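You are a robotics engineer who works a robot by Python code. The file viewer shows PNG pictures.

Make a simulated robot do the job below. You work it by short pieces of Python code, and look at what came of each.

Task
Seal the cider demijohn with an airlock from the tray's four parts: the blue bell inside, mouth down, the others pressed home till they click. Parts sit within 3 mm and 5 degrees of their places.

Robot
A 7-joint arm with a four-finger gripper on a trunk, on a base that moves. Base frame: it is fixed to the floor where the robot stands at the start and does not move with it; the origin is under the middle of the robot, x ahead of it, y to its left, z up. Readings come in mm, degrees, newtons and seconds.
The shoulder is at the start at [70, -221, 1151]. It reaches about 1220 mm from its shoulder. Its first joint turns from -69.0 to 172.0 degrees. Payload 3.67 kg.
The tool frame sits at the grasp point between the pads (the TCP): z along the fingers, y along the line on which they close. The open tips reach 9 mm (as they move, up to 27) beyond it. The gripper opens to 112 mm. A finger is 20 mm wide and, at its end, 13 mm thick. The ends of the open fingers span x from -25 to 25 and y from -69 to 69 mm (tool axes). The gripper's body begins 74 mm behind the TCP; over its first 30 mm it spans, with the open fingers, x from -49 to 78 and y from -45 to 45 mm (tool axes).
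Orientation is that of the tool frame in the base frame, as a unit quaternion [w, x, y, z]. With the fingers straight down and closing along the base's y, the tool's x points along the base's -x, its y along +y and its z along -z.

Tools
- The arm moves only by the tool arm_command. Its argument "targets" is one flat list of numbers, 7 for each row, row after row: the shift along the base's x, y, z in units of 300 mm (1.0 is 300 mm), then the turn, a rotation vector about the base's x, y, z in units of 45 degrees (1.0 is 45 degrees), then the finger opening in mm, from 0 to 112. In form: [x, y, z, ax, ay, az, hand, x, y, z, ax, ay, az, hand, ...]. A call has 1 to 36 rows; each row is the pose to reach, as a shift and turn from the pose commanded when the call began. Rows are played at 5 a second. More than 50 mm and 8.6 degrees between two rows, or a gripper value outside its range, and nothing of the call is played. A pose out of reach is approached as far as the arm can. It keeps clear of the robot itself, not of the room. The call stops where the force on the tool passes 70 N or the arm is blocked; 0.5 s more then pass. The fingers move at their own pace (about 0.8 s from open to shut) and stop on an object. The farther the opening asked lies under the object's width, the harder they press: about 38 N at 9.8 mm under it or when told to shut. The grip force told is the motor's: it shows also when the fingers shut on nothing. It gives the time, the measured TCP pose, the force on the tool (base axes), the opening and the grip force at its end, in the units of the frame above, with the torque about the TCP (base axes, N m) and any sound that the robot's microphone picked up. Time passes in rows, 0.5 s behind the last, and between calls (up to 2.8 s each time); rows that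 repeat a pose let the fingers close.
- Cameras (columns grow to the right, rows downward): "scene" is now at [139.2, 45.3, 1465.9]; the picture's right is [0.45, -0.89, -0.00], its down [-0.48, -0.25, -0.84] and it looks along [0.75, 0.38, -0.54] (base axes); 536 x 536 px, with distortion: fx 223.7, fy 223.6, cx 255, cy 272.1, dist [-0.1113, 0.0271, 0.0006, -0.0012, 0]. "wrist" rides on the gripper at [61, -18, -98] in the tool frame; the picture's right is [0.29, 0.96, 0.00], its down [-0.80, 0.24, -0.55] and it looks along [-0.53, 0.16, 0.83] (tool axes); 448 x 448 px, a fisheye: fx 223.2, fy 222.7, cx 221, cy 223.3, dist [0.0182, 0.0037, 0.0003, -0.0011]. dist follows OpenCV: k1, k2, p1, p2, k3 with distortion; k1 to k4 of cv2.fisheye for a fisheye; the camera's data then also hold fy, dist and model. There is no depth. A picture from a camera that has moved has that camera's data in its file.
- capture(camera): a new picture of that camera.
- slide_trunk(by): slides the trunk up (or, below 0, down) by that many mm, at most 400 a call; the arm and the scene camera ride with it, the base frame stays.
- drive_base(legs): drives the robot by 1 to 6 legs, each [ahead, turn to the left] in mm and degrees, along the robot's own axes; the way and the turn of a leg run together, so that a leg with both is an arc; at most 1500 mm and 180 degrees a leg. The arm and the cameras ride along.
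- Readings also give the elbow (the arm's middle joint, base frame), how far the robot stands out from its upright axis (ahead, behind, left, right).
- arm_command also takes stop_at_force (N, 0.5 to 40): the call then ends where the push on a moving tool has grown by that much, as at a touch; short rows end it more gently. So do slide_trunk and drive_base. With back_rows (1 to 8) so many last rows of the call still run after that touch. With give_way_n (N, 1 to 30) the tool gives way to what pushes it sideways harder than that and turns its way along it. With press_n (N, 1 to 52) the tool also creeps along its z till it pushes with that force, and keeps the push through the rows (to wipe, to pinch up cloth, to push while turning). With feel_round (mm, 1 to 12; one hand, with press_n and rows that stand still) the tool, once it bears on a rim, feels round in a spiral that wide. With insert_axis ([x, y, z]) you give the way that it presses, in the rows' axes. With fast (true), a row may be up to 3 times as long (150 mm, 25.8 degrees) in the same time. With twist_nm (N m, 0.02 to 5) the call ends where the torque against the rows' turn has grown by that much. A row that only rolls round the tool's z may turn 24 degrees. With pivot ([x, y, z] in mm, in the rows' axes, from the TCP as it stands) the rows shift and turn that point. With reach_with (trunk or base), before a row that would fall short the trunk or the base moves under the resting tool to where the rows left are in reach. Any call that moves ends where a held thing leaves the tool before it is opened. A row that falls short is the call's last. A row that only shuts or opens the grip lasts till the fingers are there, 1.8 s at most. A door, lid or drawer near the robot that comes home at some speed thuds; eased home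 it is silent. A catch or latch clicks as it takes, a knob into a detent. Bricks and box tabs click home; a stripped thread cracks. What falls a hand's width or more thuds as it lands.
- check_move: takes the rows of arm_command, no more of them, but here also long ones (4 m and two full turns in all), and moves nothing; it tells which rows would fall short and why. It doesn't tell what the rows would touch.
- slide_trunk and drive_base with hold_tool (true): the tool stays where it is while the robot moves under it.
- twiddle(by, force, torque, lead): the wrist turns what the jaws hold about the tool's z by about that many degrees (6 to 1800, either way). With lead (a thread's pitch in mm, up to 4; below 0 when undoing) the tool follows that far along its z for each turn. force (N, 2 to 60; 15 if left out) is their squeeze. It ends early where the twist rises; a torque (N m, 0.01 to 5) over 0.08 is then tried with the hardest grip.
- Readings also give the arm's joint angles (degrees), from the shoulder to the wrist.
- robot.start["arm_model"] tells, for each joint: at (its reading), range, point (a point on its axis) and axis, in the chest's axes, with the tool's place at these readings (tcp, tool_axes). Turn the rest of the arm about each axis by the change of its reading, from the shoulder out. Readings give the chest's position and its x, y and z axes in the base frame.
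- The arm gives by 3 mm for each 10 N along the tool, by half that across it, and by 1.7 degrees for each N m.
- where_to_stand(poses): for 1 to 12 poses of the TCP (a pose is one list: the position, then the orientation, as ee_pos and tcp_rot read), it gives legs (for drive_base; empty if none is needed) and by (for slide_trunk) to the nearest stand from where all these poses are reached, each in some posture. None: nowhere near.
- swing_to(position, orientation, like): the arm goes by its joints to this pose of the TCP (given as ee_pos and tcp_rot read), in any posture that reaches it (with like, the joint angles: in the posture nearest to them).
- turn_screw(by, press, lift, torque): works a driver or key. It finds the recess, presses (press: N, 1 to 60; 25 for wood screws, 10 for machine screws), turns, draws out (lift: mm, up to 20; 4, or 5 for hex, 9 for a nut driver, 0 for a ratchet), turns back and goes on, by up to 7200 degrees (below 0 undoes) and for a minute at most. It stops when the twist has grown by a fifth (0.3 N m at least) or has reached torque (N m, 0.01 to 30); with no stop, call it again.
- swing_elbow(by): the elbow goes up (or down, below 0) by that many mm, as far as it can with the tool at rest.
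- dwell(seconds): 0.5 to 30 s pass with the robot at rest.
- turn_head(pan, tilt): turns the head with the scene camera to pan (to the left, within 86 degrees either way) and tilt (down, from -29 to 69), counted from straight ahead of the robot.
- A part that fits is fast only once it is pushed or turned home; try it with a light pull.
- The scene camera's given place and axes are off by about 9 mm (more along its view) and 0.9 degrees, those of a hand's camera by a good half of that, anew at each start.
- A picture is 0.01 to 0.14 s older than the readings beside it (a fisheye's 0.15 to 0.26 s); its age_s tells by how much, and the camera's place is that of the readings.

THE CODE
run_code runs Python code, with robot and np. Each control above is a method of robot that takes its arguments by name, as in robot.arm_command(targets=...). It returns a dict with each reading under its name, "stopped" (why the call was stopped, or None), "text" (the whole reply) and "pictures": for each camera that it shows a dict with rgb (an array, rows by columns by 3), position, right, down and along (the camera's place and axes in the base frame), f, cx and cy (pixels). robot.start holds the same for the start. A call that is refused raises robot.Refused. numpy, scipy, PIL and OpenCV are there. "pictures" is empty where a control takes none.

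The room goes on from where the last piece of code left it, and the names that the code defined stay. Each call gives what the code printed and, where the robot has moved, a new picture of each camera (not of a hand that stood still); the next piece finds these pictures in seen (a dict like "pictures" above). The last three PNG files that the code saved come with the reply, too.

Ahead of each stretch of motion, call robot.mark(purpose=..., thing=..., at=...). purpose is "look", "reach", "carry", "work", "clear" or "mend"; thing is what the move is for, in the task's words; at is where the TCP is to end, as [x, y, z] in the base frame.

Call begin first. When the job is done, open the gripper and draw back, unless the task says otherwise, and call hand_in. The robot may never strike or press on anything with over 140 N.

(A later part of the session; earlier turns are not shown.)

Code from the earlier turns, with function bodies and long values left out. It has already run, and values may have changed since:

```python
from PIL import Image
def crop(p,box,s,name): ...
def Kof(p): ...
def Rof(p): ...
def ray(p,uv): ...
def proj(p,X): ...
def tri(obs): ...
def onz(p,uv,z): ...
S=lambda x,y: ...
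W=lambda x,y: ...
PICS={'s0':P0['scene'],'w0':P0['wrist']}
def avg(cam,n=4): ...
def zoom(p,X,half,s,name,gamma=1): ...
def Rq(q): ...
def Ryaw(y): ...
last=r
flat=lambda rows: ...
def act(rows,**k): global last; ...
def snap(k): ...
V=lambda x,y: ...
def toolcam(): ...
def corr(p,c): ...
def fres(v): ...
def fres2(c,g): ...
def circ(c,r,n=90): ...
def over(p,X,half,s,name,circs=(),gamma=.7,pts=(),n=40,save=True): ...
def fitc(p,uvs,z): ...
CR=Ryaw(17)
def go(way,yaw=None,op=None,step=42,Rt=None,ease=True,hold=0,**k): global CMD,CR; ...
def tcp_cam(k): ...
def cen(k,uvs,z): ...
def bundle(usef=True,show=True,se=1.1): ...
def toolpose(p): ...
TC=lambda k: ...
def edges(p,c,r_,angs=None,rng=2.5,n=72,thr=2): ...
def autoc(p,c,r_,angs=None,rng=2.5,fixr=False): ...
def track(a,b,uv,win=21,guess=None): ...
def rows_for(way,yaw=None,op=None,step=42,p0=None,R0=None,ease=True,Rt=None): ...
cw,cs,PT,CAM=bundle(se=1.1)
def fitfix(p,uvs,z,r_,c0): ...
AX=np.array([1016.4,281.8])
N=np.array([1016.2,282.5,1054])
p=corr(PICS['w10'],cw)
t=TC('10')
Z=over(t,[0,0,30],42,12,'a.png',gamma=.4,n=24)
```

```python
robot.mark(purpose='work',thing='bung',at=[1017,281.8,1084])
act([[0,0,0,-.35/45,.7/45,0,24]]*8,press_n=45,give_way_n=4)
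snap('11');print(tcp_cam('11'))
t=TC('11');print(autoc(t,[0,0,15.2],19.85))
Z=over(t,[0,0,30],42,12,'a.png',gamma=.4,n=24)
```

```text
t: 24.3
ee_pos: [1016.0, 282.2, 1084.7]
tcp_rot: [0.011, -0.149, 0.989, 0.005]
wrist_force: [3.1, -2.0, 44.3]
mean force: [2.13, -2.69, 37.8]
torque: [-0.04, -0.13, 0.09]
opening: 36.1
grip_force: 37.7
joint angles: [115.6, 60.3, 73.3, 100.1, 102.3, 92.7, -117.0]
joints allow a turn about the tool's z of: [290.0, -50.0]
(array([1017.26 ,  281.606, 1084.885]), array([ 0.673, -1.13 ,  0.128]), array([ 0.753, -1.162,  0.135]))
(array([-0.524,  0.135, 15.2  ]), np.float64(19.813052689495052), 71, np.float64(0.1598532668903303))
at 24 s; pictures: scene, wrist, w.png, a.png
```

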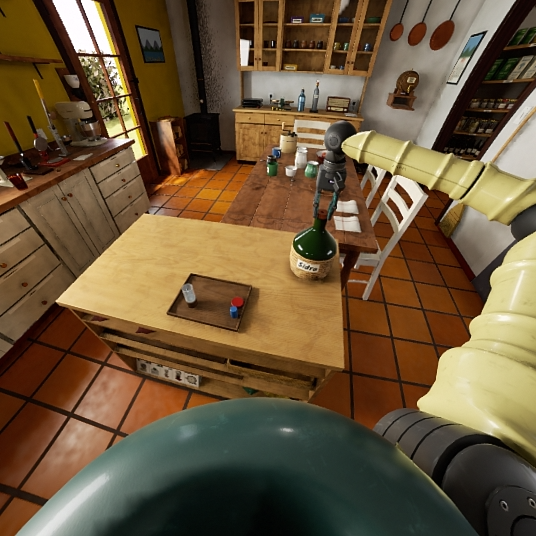

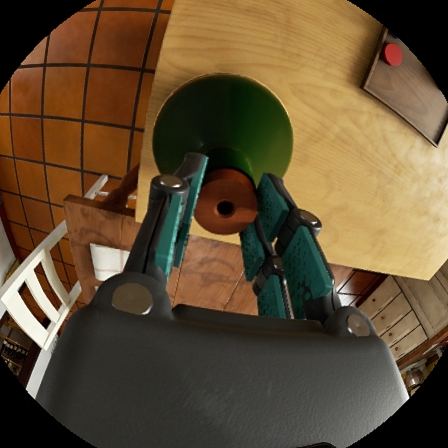

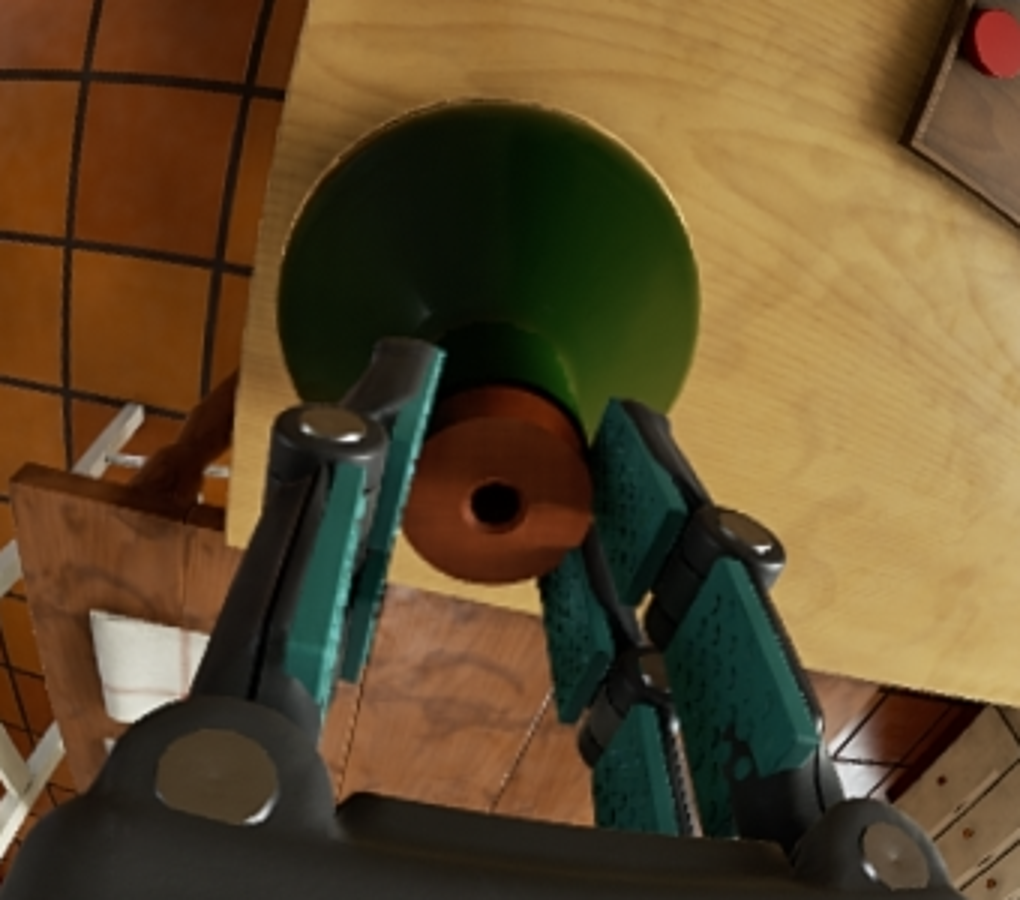

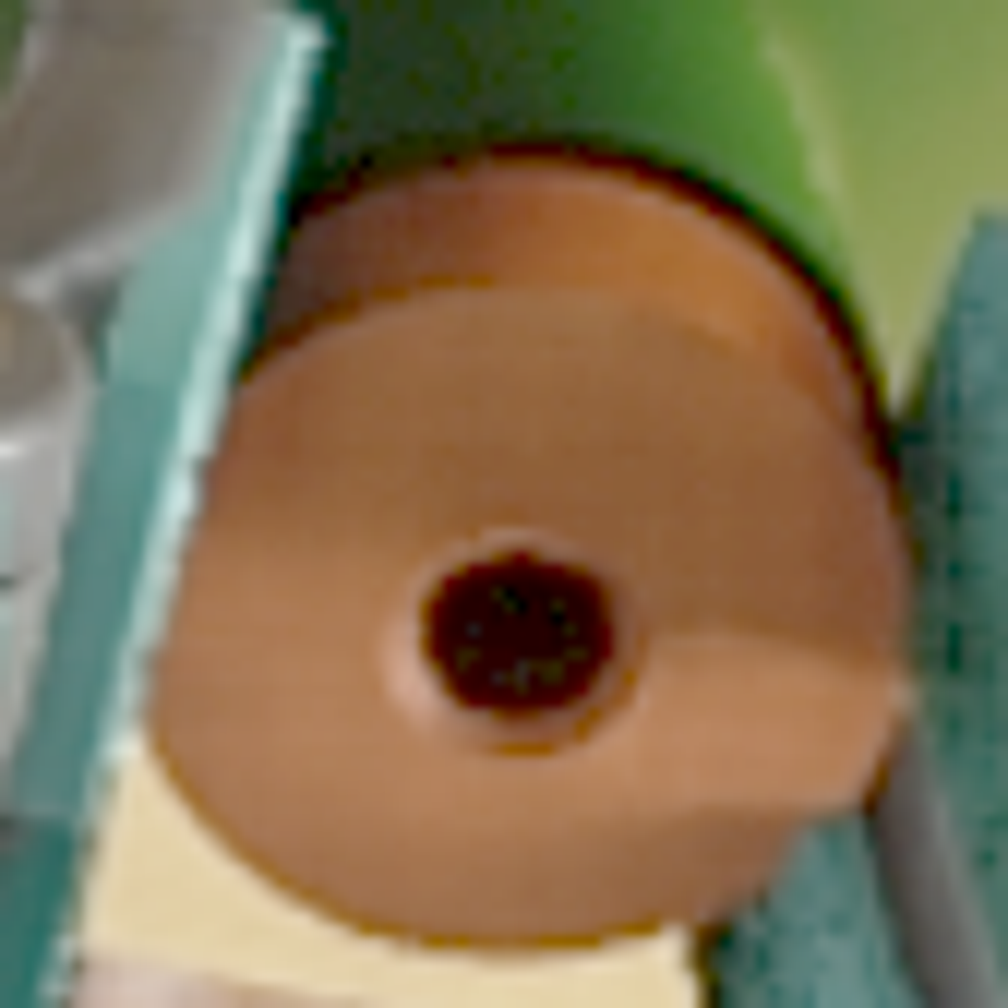

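```python
d=robot.dwell(seconds=0.5);print(d['text'])
```

```text
t: 24.8
ee_pos: [1016.0, 282.2, 1084.7]
tcp_rot: [0.011, -0.149, 0.989, 0.005]
wrist_force: [2.9, -2.1, 43.9]
mean force: [2.28, -1.26, 44.21]
torque: [-0.03, -0.13, 0.02]
opening: 36.1
grip_force: 37.4
joint angles: [115.6, 60.3, 73.3, 100.1, 102.3, 92.7, -117.0]
elbow: [897.9, -182.7, 1267.4]
trunk travel left (down, up): [-599.0, 241.0]
robot x, y, heading: [213.1, 83.6, 42.1]
stands out: [785.0, 280.0, 300.0, 744.0]
chest position: [210.1, 78.3, 1150.1]
chest axes: [[0.7446, 0.6675, 0.0025], [-0.6675, 0.7446, -0.0008], [-0.0024, -0.0011, 1.0]]
head pan, tilt: [-11.9, 46.0]
at 25 s; pictures: scene, wrist
```

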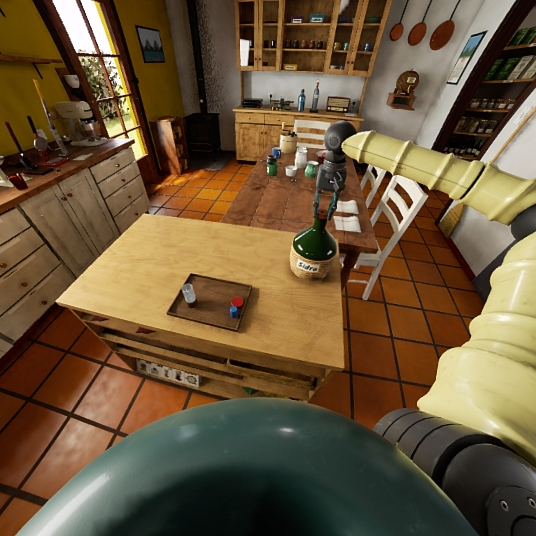

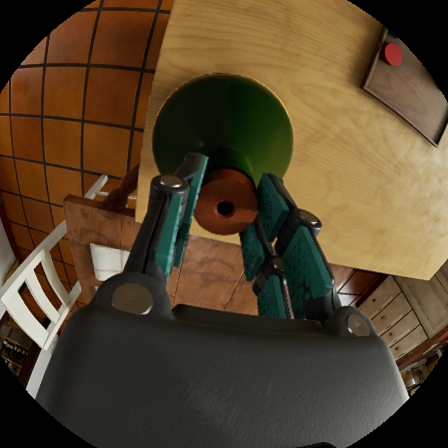

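```python
robot.mark(purpose='work',thing='bung',at=[1016.5,282,1085.5])
up=lambda dz,op:[0,0,dz/300,0,0,0,op]
r=act([up(5,24),up(10,24)])
f1=r['wrist_force'][2];k=(44.2-f1)/10;dz=float(np.clip((f1+5)/max(k,2),0,9));print('k',k,'dz',dz)
r=act([up(dz*.6,24),up(dz,24),up(dz,24)])
snap('12');print(tcp_cam('12'))
t=TC('12');print(autoc(t,[0,0,15.2],19.85))
Z=over(t,[0,0,30],42,12,'a.png',gamma=.4,n=24)
```

```text
t: 25.4
ee_pos: [1016.2, 282.3, 1084.7]
tcp_rot: [0.01, -0.15, 0.989, 0.005]
wrist_force: [-1.2, -0.7, 23.5]
torque: [0.03, -0.13, -0.02]
opening: 36.1
grip_force: 37.5
joint angles: [115.8, 60.3, 73.2, 100.1, 102.6, 92.9, -117.0]
joints allow a turn about the tool's z of: [290.0, -50.0]
k 2.0700000000000003 dz 9.0
t: 26.1
ee_pos: [1016.5, 282.4, 1084.8]
tcp_rot: [0.004, -0.149, 0.989, 0.002]
wrist_force: [-2.9, -1.2, 5.9]
torque: [0.04, -0.05, 0.05]
opening: 36.1
grip_force: 37.8
joint angles: [116.0, 60.1, 73.1, 99.9, 103.1, 93.3, -117.0]
joints allow a turn about the tool's z of: [290.0, -50.0]
(array([1018.226,  281.604, 1085.565]), array([ 0.279, -0.314,  0.201]), array([ 0.294, -0.419,  0.135]))
(array([-0.558,  0.128, 15.2  ]), np.float64(19.909502364058163), 70, np.float64(0.1366199436240514))
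at 26 s; pictures: scene, wrist, w.png, a.png
```

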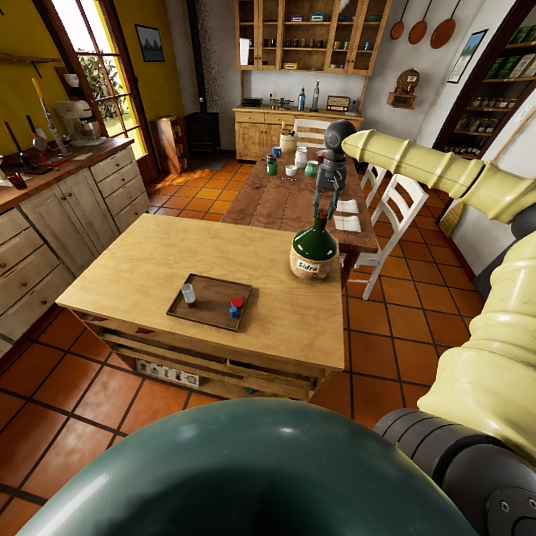

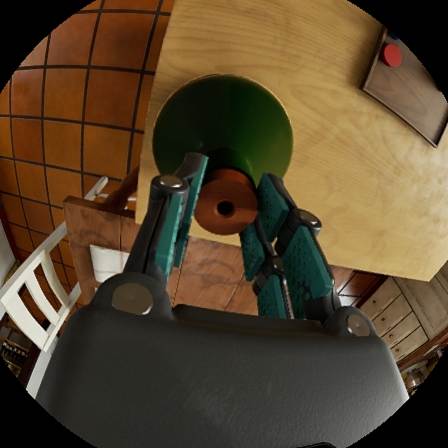

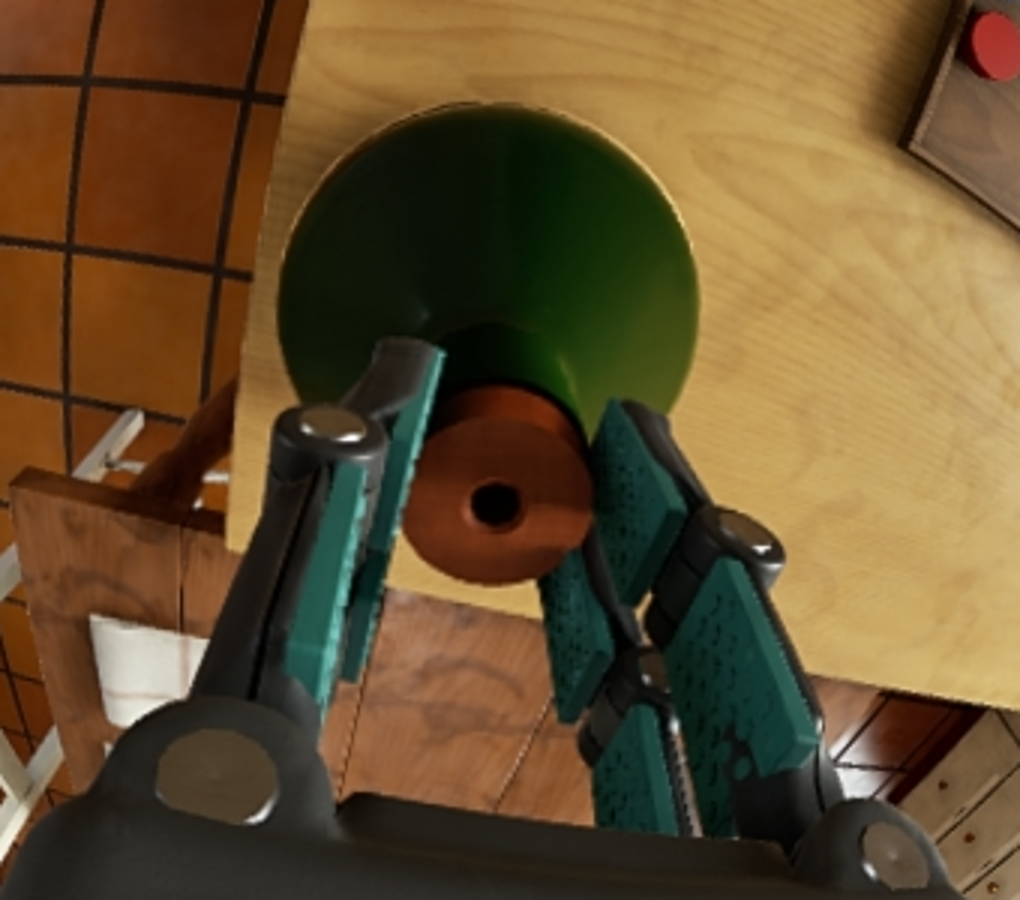

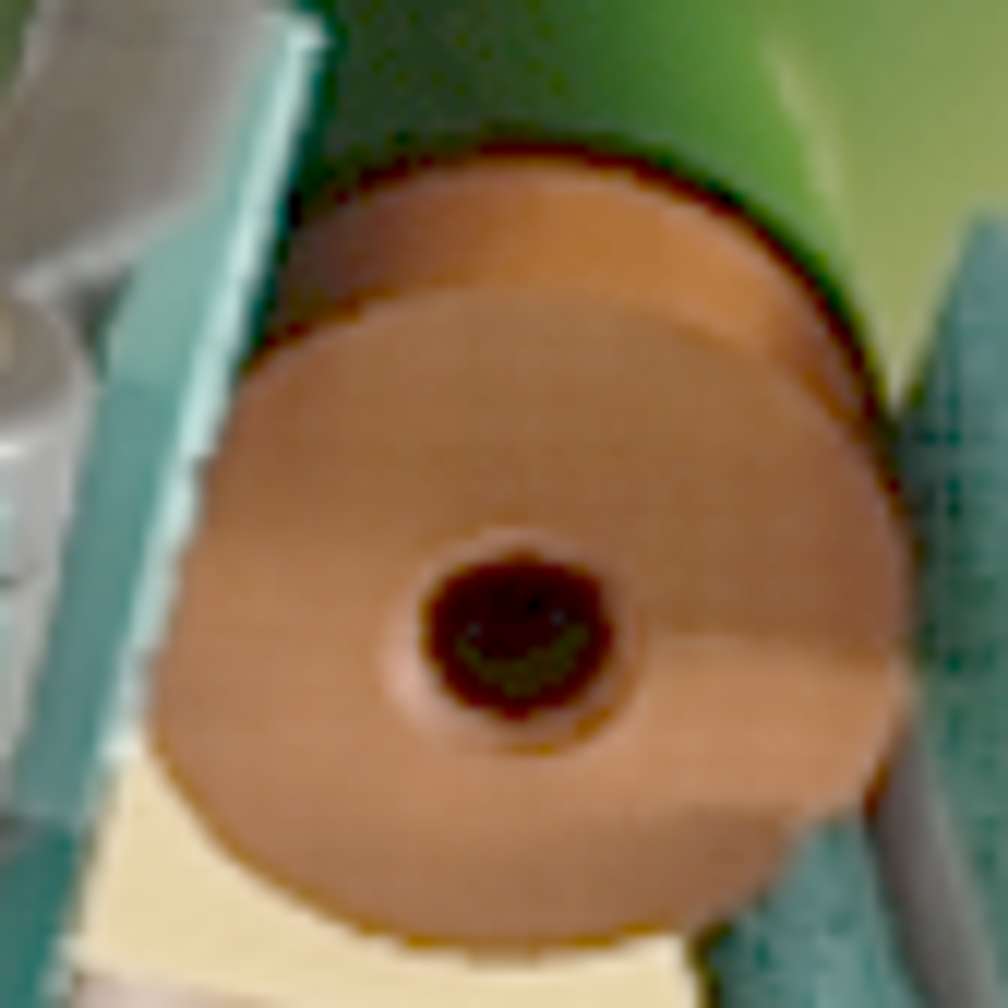

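```python
r=act([up(3,24),up(6,24),up(6,24)])
snap('13');print(tcp_cam('13'))
t=TC('13');print(autoc(t,[0,0,15.2],19.85))
Z=over(t,[0,0,30],42,12,'a.png',gamma=.4,n=24)
```

```text
t: 26.9
ee_pos: [1018.5, 281.0, 1087.6]
tcp_rot: [0.003, -0.149, 0.989, 0.001]
wrist_force: [-2.8, -0.4, -1.8]
torque: [0.02, 0.09, -0.02]
opening: 36.1
grip_force: 38.1
joint angles: [116.1, 60.1, 73.1, 99.7, 103.4, 93.6, -117.1]
joints allow a turn about the tool's z of: [290.0, -50.0]
(array([1017.474,  280.683, 1086.329]), array([ 0.106, -0.176,  0.067]), array([ 0.164, -0.323,  0.135]))
(array([-0.575,  0.156, 15.2  ]), np.float64(19.899504083900403), 70, np.float64(0.15034119745511987))
at 27 s; pictures: scene, wrist, w.png, a.png
```

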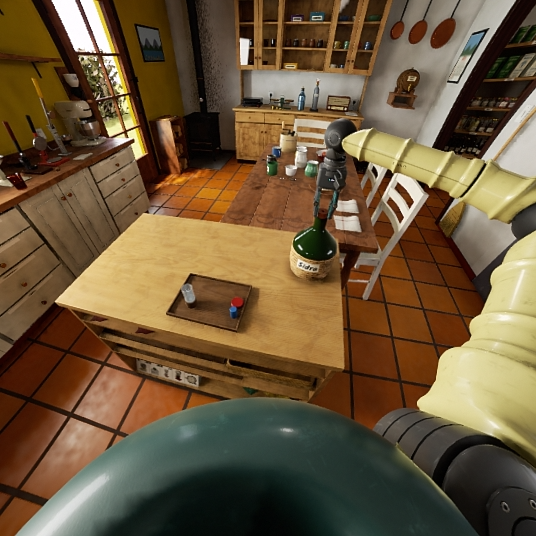

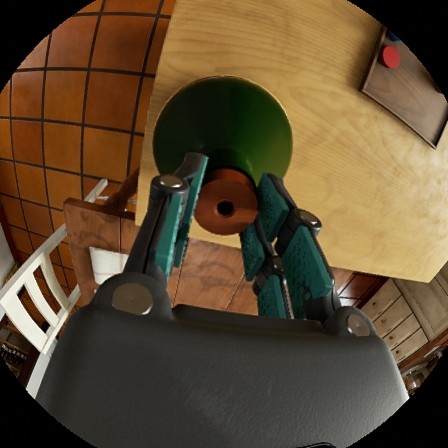

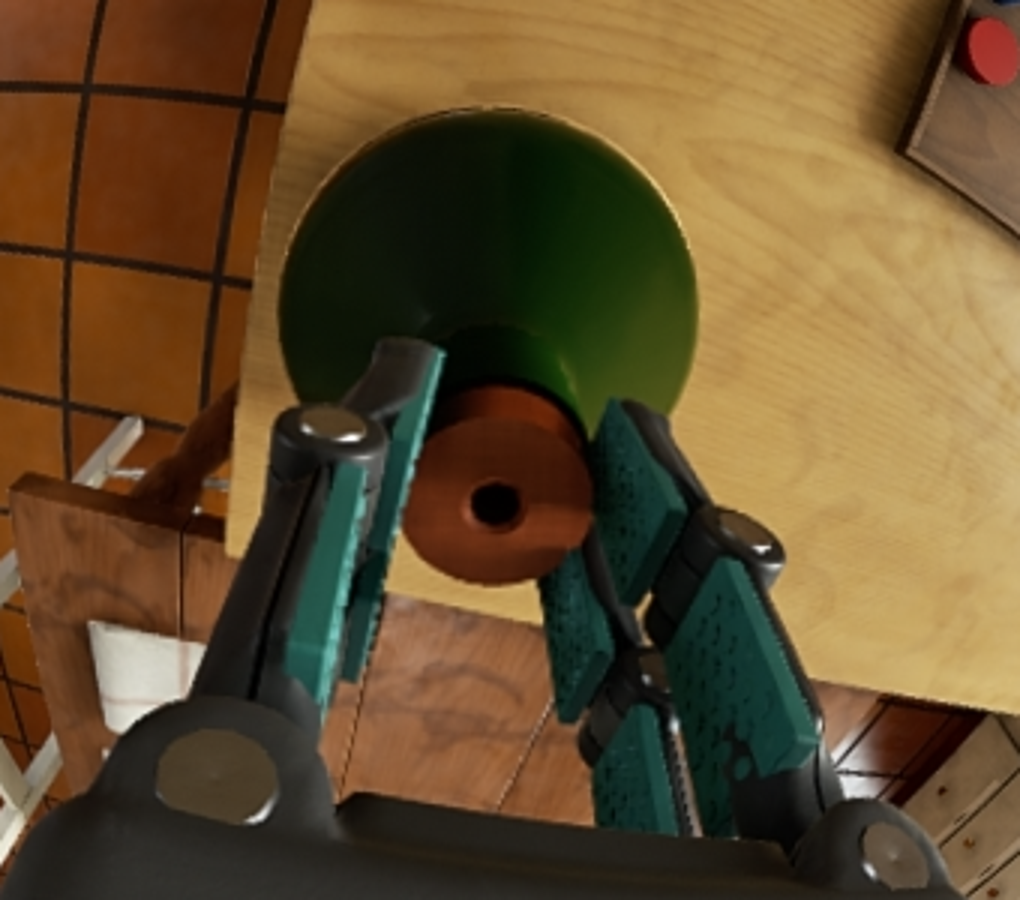

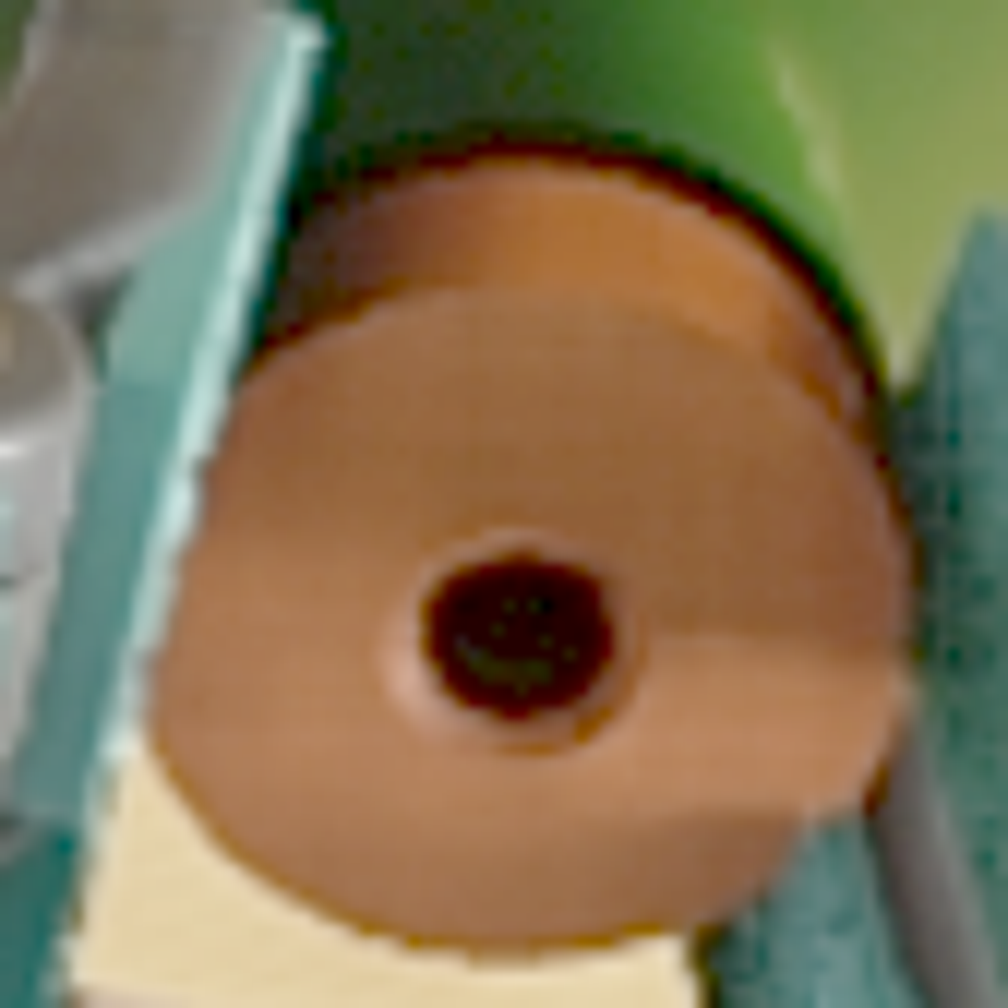

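```python
r=act([up(1,24),up(2,24),up(3,24),up(4,24)],stop_at_force=5)
snap('14');print(tcp_cam('14'))
for k in ('9','10','11','12','13','14'):
    t=TC(k);z=160 if k!='9' else 180
    print(k,autoc(t,[0,0,z],85,[(280,80)],rng=5))
Z=over(t,[0,0,30],42,12,'a.png',gamma=.4,n=24)
ims=[over(corr(PICS['s'+k],cs),[320,215],16,14,'',gamma=.6,save=False) for k in ('9','12','14')]
Image.fromarray(np.hstack(ims)).save('b.png')
```

```text
t: 27.9
ee_pos: [1019.3, 282.7, 1089.8]
tcp_rot: [0.002, -0.149, 0.989, 0.001]
wrist_force: [-2.2, 1.5, -3.6]
torque: [0.05, 0.15, -0.02]
opening: 36.1
grip_force: 38.0
joint angles: [116.3, 60.1, 73.2, 99.6, 103.7, 93.8, -117.1]
joints allow a turn about the tool's z of: [290.0, -50.0]
(array([1019.039,  281.829, 1090.518]), array([ 0.138, -0.036,  0.057]), array([ 0.147, -0.21 ,  0.135]))
9 (array([ -1.245,  -0.292, 180.   ]), np.float64(84.97342330954638), 32, np.float64(0.18924549158353443))
10 (array([  1.846,  -0.817, 160.   ]), np.float64(84.66673012483166), 33, np.float64(0.12405968052809868))
11 (array([  2.524,  -1.149, 160.   ]), np.float64(84.99272775346842), 33, np.float64(0.24851979094828636))
12 (array([  0.996,  -0.894, 160.   ]), np.float64(85.11211068165296), 31, np.float64(0.1277798817637077))
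13 (array([ -0.43 ,  -0.283, 160.   ]), np.float64(84.75997380461195), 32, np.float64(0.20172955938701875))
14 (array([  1.028,  -0.689, 160.   ]), np.float64(83.24217353466666), 32, np.float64(0.12270576416172219))
at 28 s; pictures: scene, wrist, w.png, a.png, b.png
```

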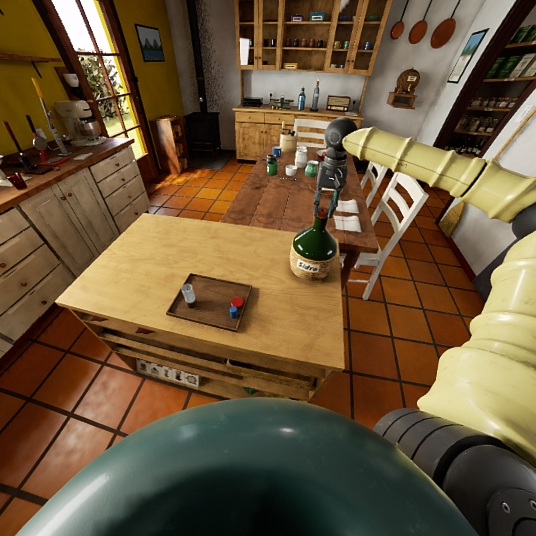

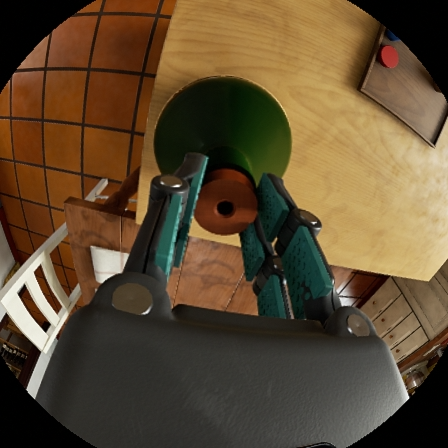

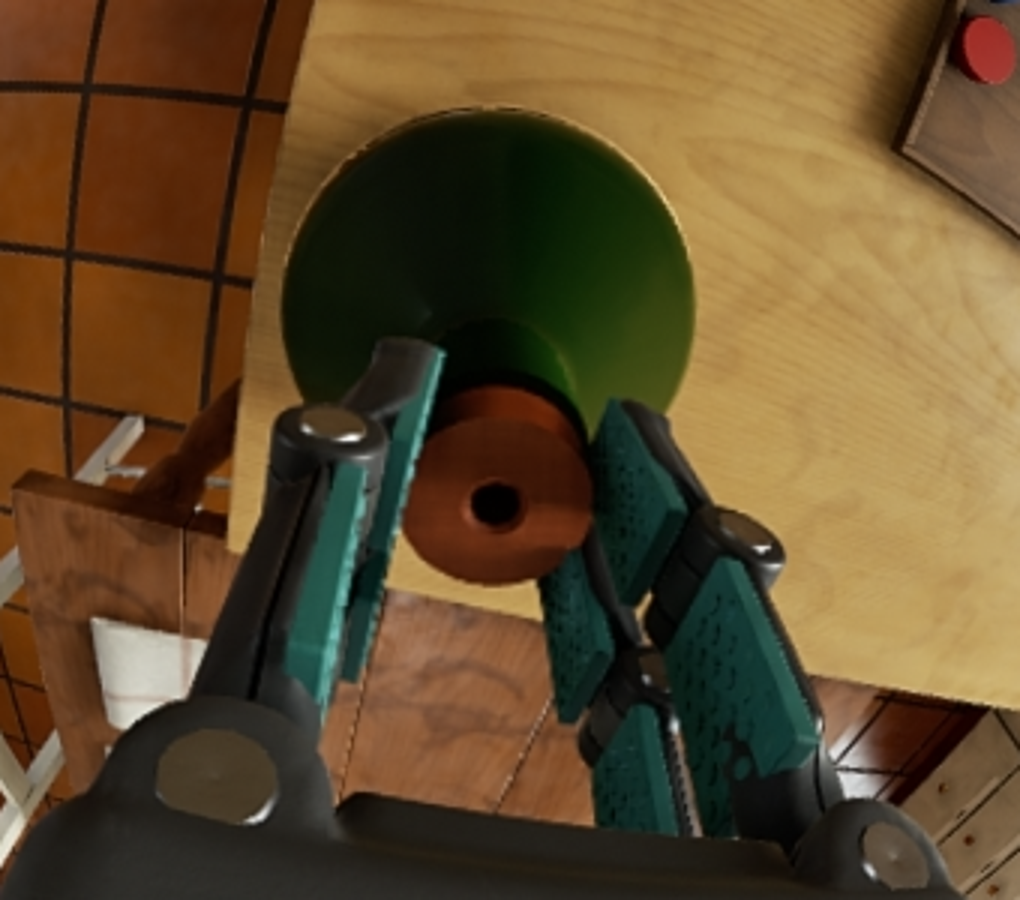

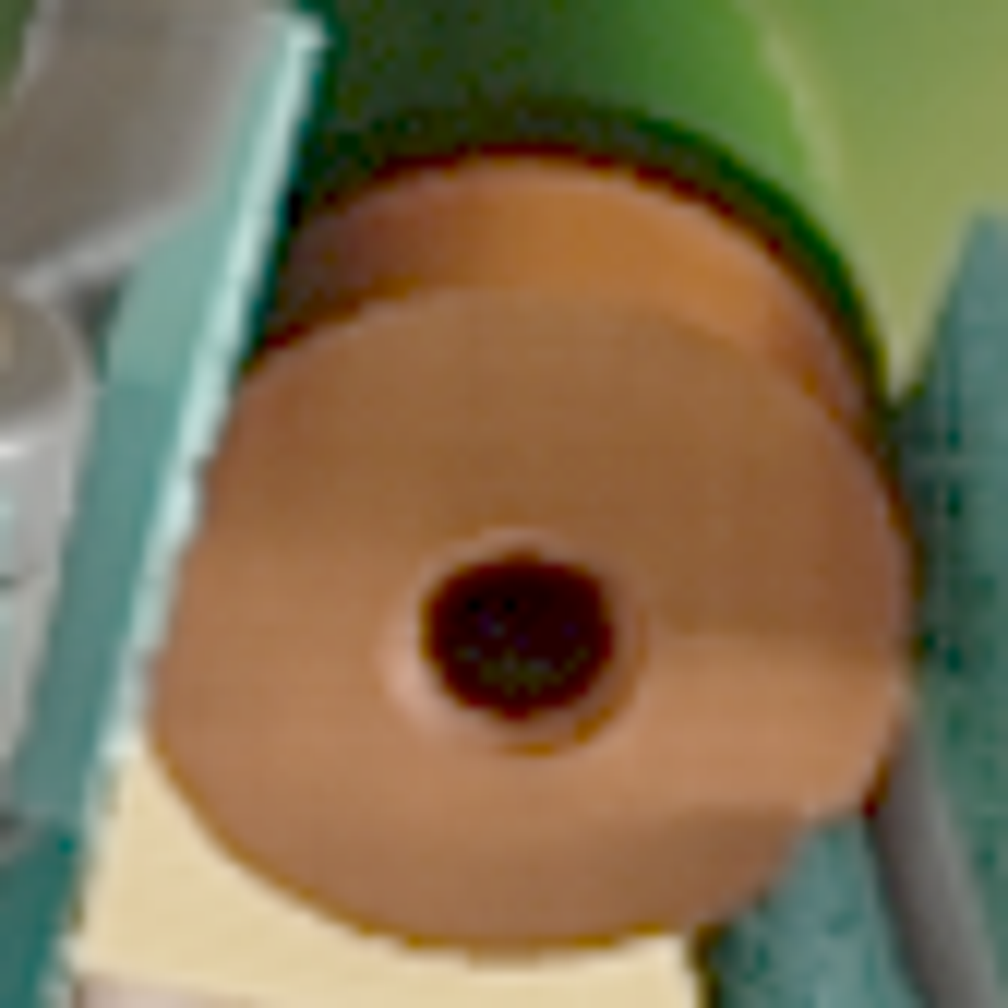

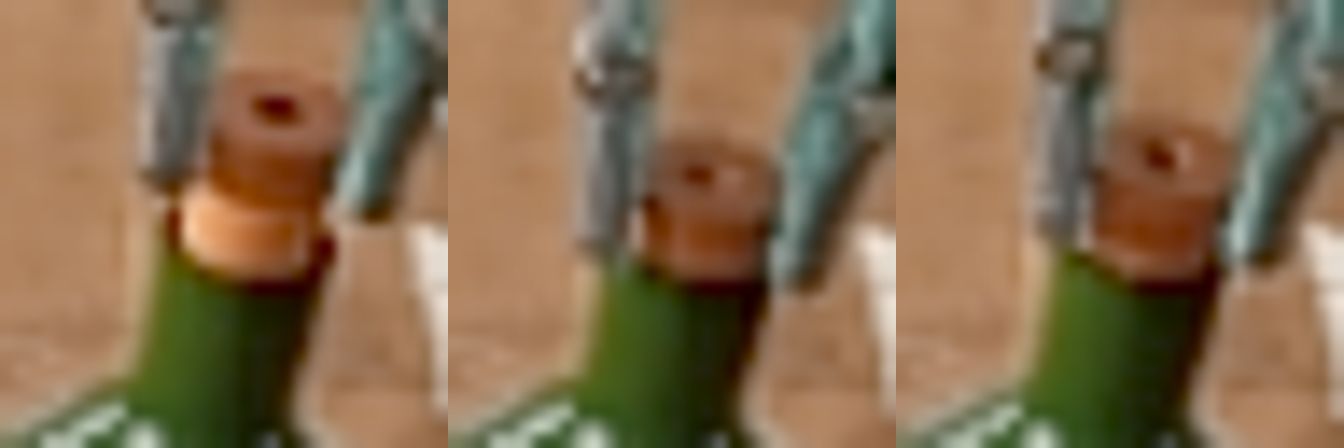

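```python
robot.mark(purpose='mend',thing='bung',at=[1018,282,1084])
row=lambda d,op,rv=(0,0,0):[*(np.array(d,float)/300),*(np.array(rv,float)/45),op]
def short(r): print(r['t'],r['ee_pos'],'F',r['wrist_force'],r.get('mean force'),'M',r['torque'],'tilt',(Rq(r['tcp_rot'])*CR.inv()).as_rotvec(degrees=True).round(2),r['stopped'])
r=act([row([-.6,.3,z],24,(-.1,.1,0)) for z in (4,12,19,22,22)])
snap('15');print(tcp_cam('15'))
t=TC('15');print(autoc(t,[0,0,15.2],19.85),autoc(t,[0,0,188],85,[(280,80)],rng=5))
Z=over(t,[0,0,40],42,12,'a.png',[([0,0,61],21.6),([0,0,61],16.8),([0,0,54.5],15.5),([0,0,32.5],20)],gamma=.4,n=24)
Zs=over(corr(PICS['s15'],cs),[320,213],16,28,'b.png',gamma=.7)
```

```text
t: 29.0
ee_pos: [1019.3, 281.3, 1112.0]
tcp_rot: [0.003, -0.148, 0.989, 0.0]
wrist_force: [-0.4, 0.0, -1.1]
torque: [0.02, -0.01, 0.0]
opening: 36.1
grip_force: 38.2
joint angles: [117.8, 59.5, 73.6, 98.6, 104.4, 95.4, -117.4]
joints allow a turn about the tool's z of: [290.0, -50.0]
(array([1018.649,  281.548, 1114.656]), array([ 0.158, -0.386,  0.041]), array([ 0.051, -0.34 ,  0.022]))
(array([-0.537,  0.167, 15.2  ]), np.float64(19.856075314805178), 70, np.float64(0.18297069431030621)) (array([  2.457,   0.962, 188.   ]), np.float64(85.22764509369263), 33, np.float64(0.19575088359079018))
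at 29 s; pictures: scene, wrist, w.png, a.png, b.png
```

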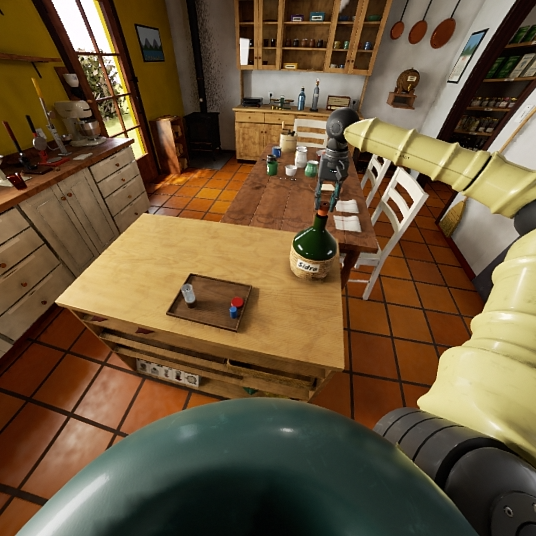

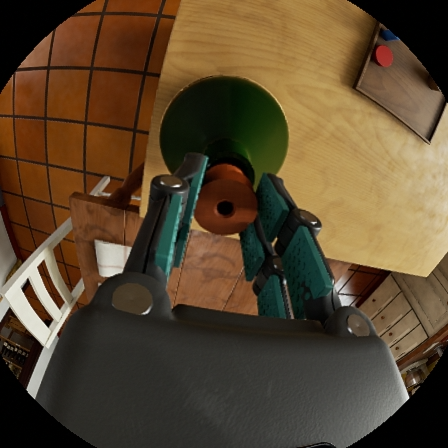

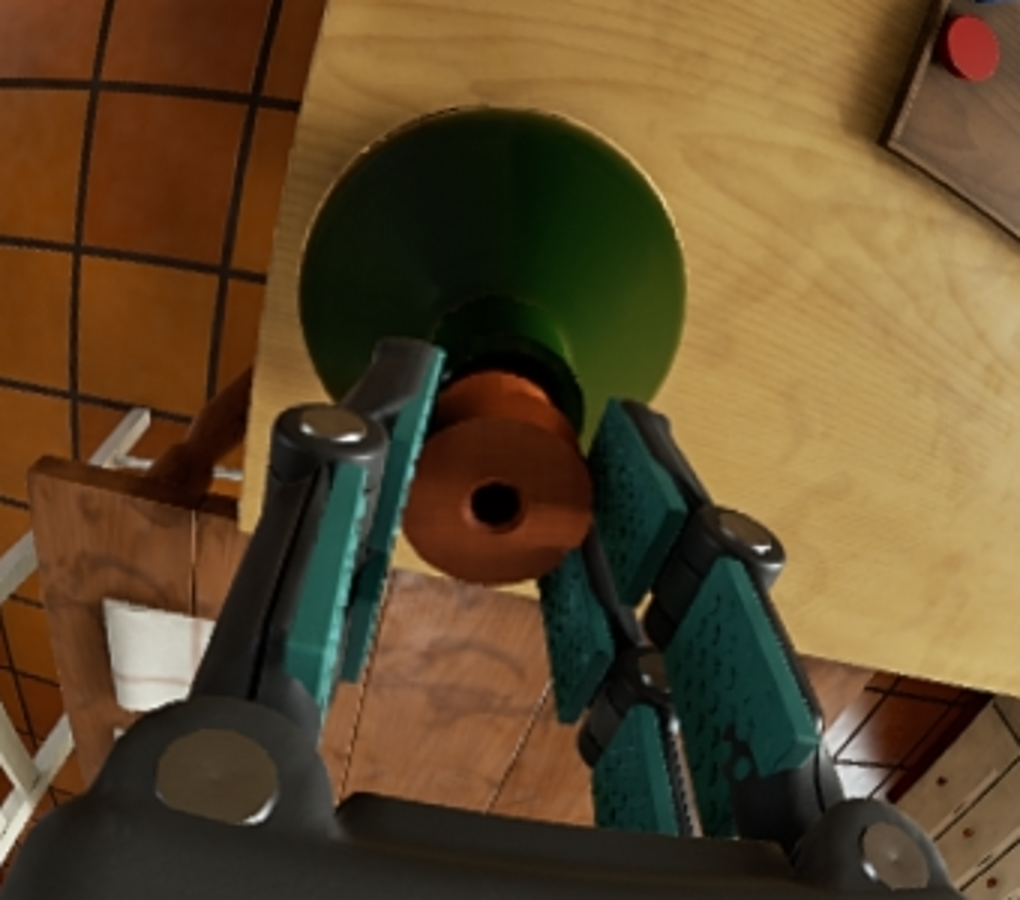

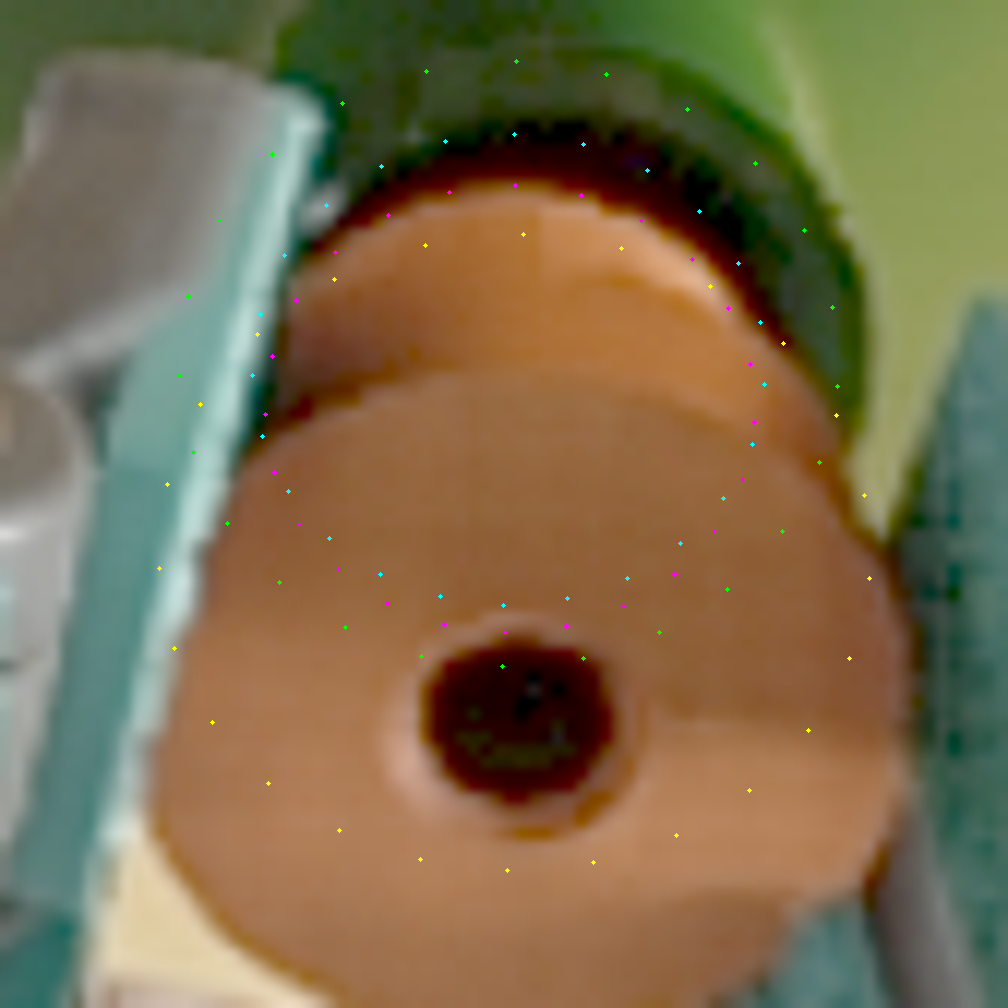

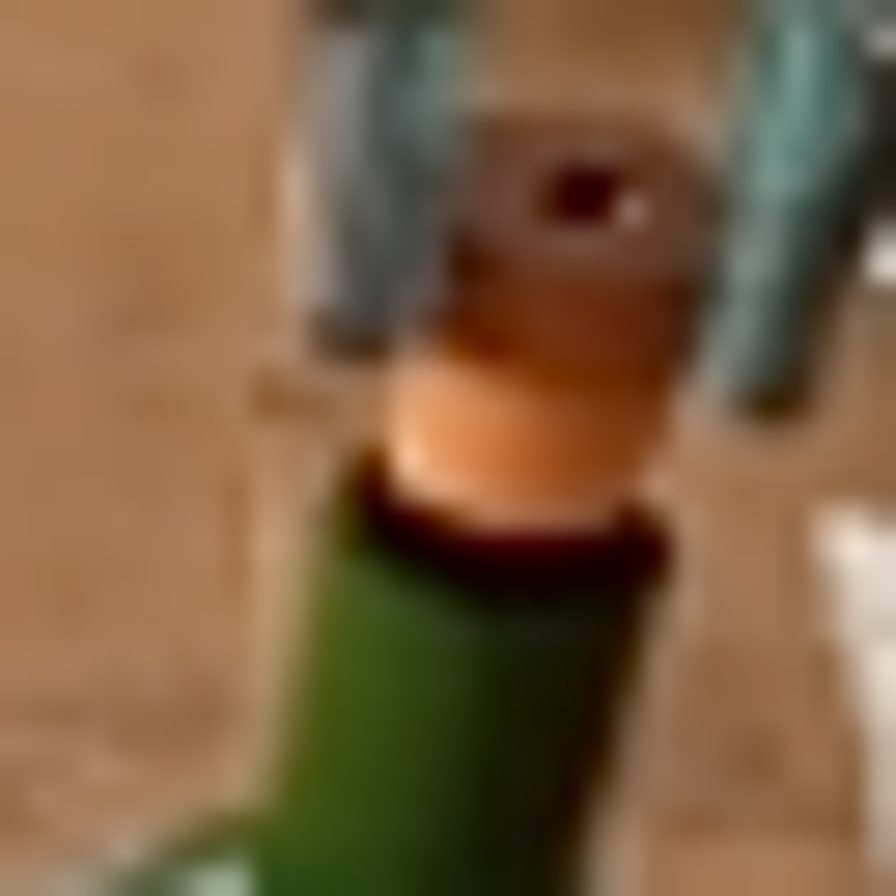

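```python
a=fitfix(t,[Z(*u) for u in [(560,47),(660,66),(760,125),(830,210),(866,310),(868,400)]],61,21.6,[0,0]);b_=fitfix(t,[Z(*u) for u in [(380,170),(450,134),(560,118),(660,145),(740,215),(785,300)]],62,16.8,[0,0])
print(a,b_)
p=avg('wrist');print(autoc(dict(t,rgb=p['rgb']),[0,0,188],85,[(280,80)],rng=5))
off=CR.apply([*((a[0]+b_[0])/2),0]);print(off)
rv=(-.1,.3,0)  # level the hand; this swings the foot by -0.3 mm in x
d=off+[.3,.1,0]
r=act([row(d+[0,0,-z],24,rv) for z in np.arange(1,37,1.5)],stop_at_force=12)
snap('16');print(tcp_cam('16'))
t=TC('16');print(autoc(t,[0,0,15.2],19.85),autoc(t,[0,0,160],85,[(280,80)],rng=5))
Z=over(t,[0,0,30],42,12,'a.png',gamma=.4,n=24)
```

```text
(array([1.437, 1.713]), array([ 0.06,  0.1 , -0.06, -0.16, -0.06,  0.19])) (array([1.199, 1.529]), array([-0.07, -0.07,  0.1 ,  0.14, -0.17, -0.01]))
(array([  2.332,   0.977, 188.   ]), np.float64(85.30053100877453), 33, np.float64(0.24059640221642553))
[-1.734  1.165  0.   ]
t: 32.0
ee_pos: [1018.1, 283.5, 1103.4]
tcp_rot: [0.0, -0.148, 0.989, -0.002]
wrist_force: [1.3, -1.2, 1.6]
torque: [-0.05, 0.0, -0.02]
opening: 36.1
grip_force: 37.6
joint angles: [117.4, 59.4, 73.1, 98.8, 104.5, 94.9, -117.2]
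joints allow a turn about the tool's z of: [290.0, -50.0]
stopped in row 13: the force on the tool changed by as much as was asked; the commanded pose now lies on the row's line, as far along as the tool got
(array([1016.487,  282.668, 1104.271]), array([-0.175,  0.024,  0.14 ]), array([-0.227, -0.034,  0.022]))
(array([-0.591,  0.184, 15.2  ]), np.float64(19.874757057334467), 70, np.float64(0.14274702485041502)) (array([  3.495,  -2.574, 160.   ]), np.float64(78.7087278097102), 32, np.float64(0.19087166609693895))
at 32 s; pictures: scene, wrist, w.png, a.png
```

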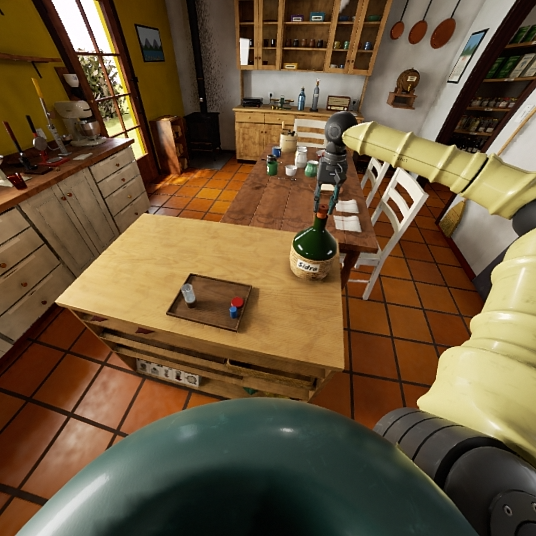

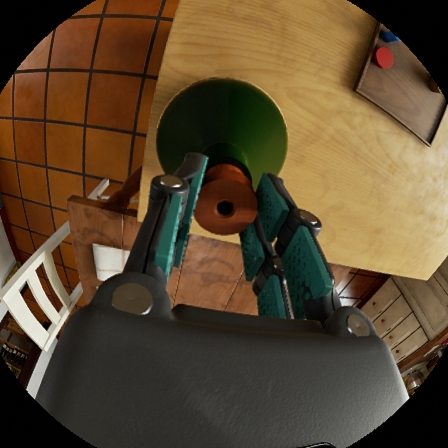

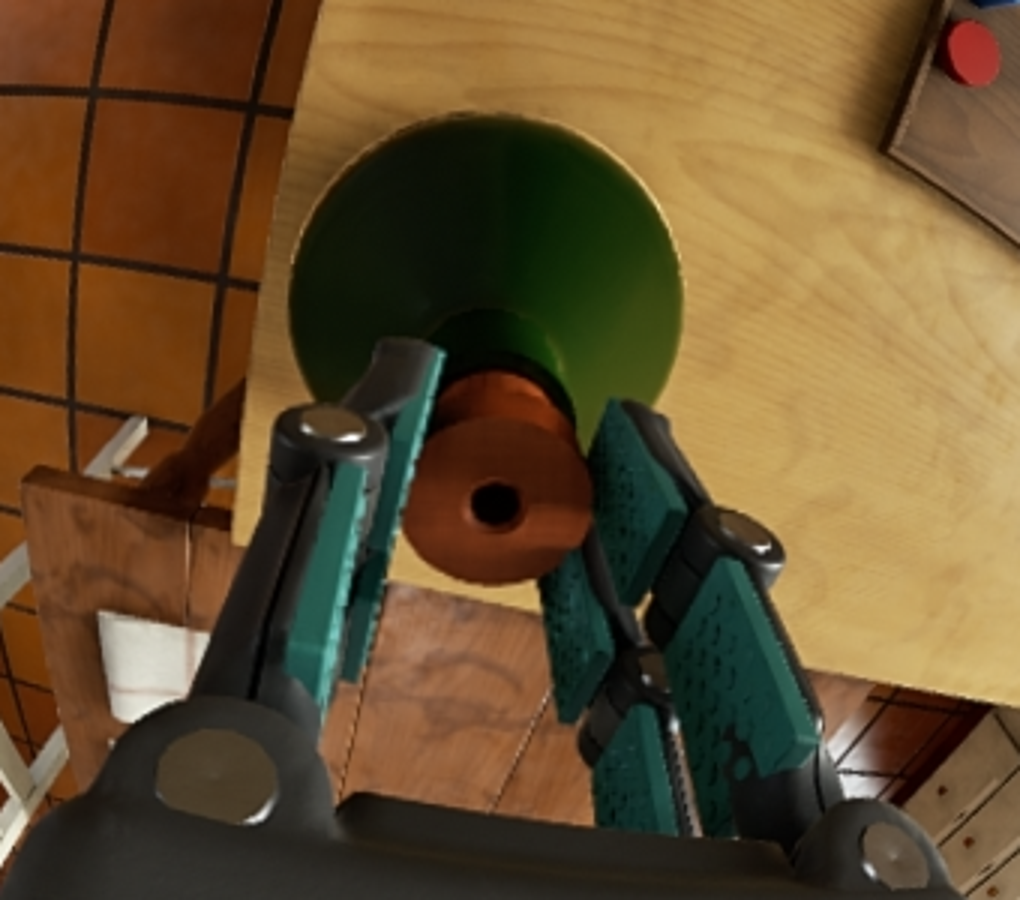

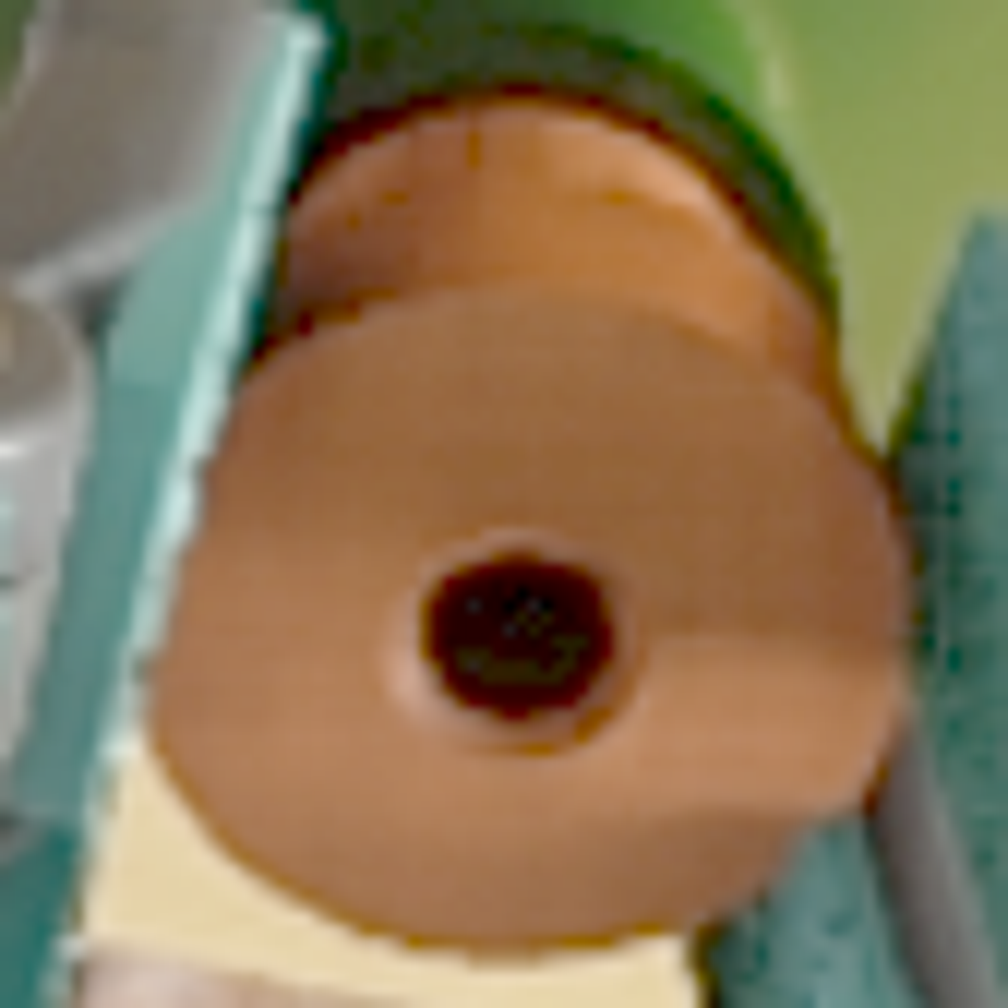

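```python
d=np.array([.7,-.8,0])
r=act([row(d+[0,0,-z],24,(.1,0,0)) for z in np.r_[0,np.arange(1,30,1.5)]],stop_at_force=12)
snap('17');print(tcp_cam('17'))
t=TC('17');zz=160+last['ee_pos'][2]-1085;print(autoc(t,[0,0,15.2],19.85),autoc(t,[0,0,round(zz)],85,[(280,80)],rng=5))
Z=over(t,[0,0,30],42,12,'a.png',gamma=.4,n=24)
```

```text
t: 36.3
ee_pos: [1017.1, 282.1, 1084.7]
tcp_rot: [0.005, -0.148, 0.989, 0.0]
wrist_force: [0.0, -2.9, 1.7]
torque: [-0.03, -0.01, -0.03]
opening: 36.1
grip_force: 38.1
joint angles: [116.6, 60.0, 72.2, 100.0, 103.2, 93.1, -116.8]
joints allow a turn about the tool's z of: [290.0, -50.0]
stopped in row 19: the force on the tool changed by as much as was asked; the commanded pose now lies on the row's line, as far along as the tool got
(array([1017.146,  282.458, 1085.087]), array([ 0.131, -0.543, -0.005]), array([ 0.085, -0.567,  0.022]))
(array([-0.572,  0.153, 15.2  ]), np.float64(19.87997854629777), 72, np.float64(0.12460134948006996)) (array([  0.351,  -0.159, 160.   ]), np.float64(85.09003082714105), 32, np.float64(0.1388591548400484))
at 36 s; pictures: scene, wrist, w.png, a.png
```

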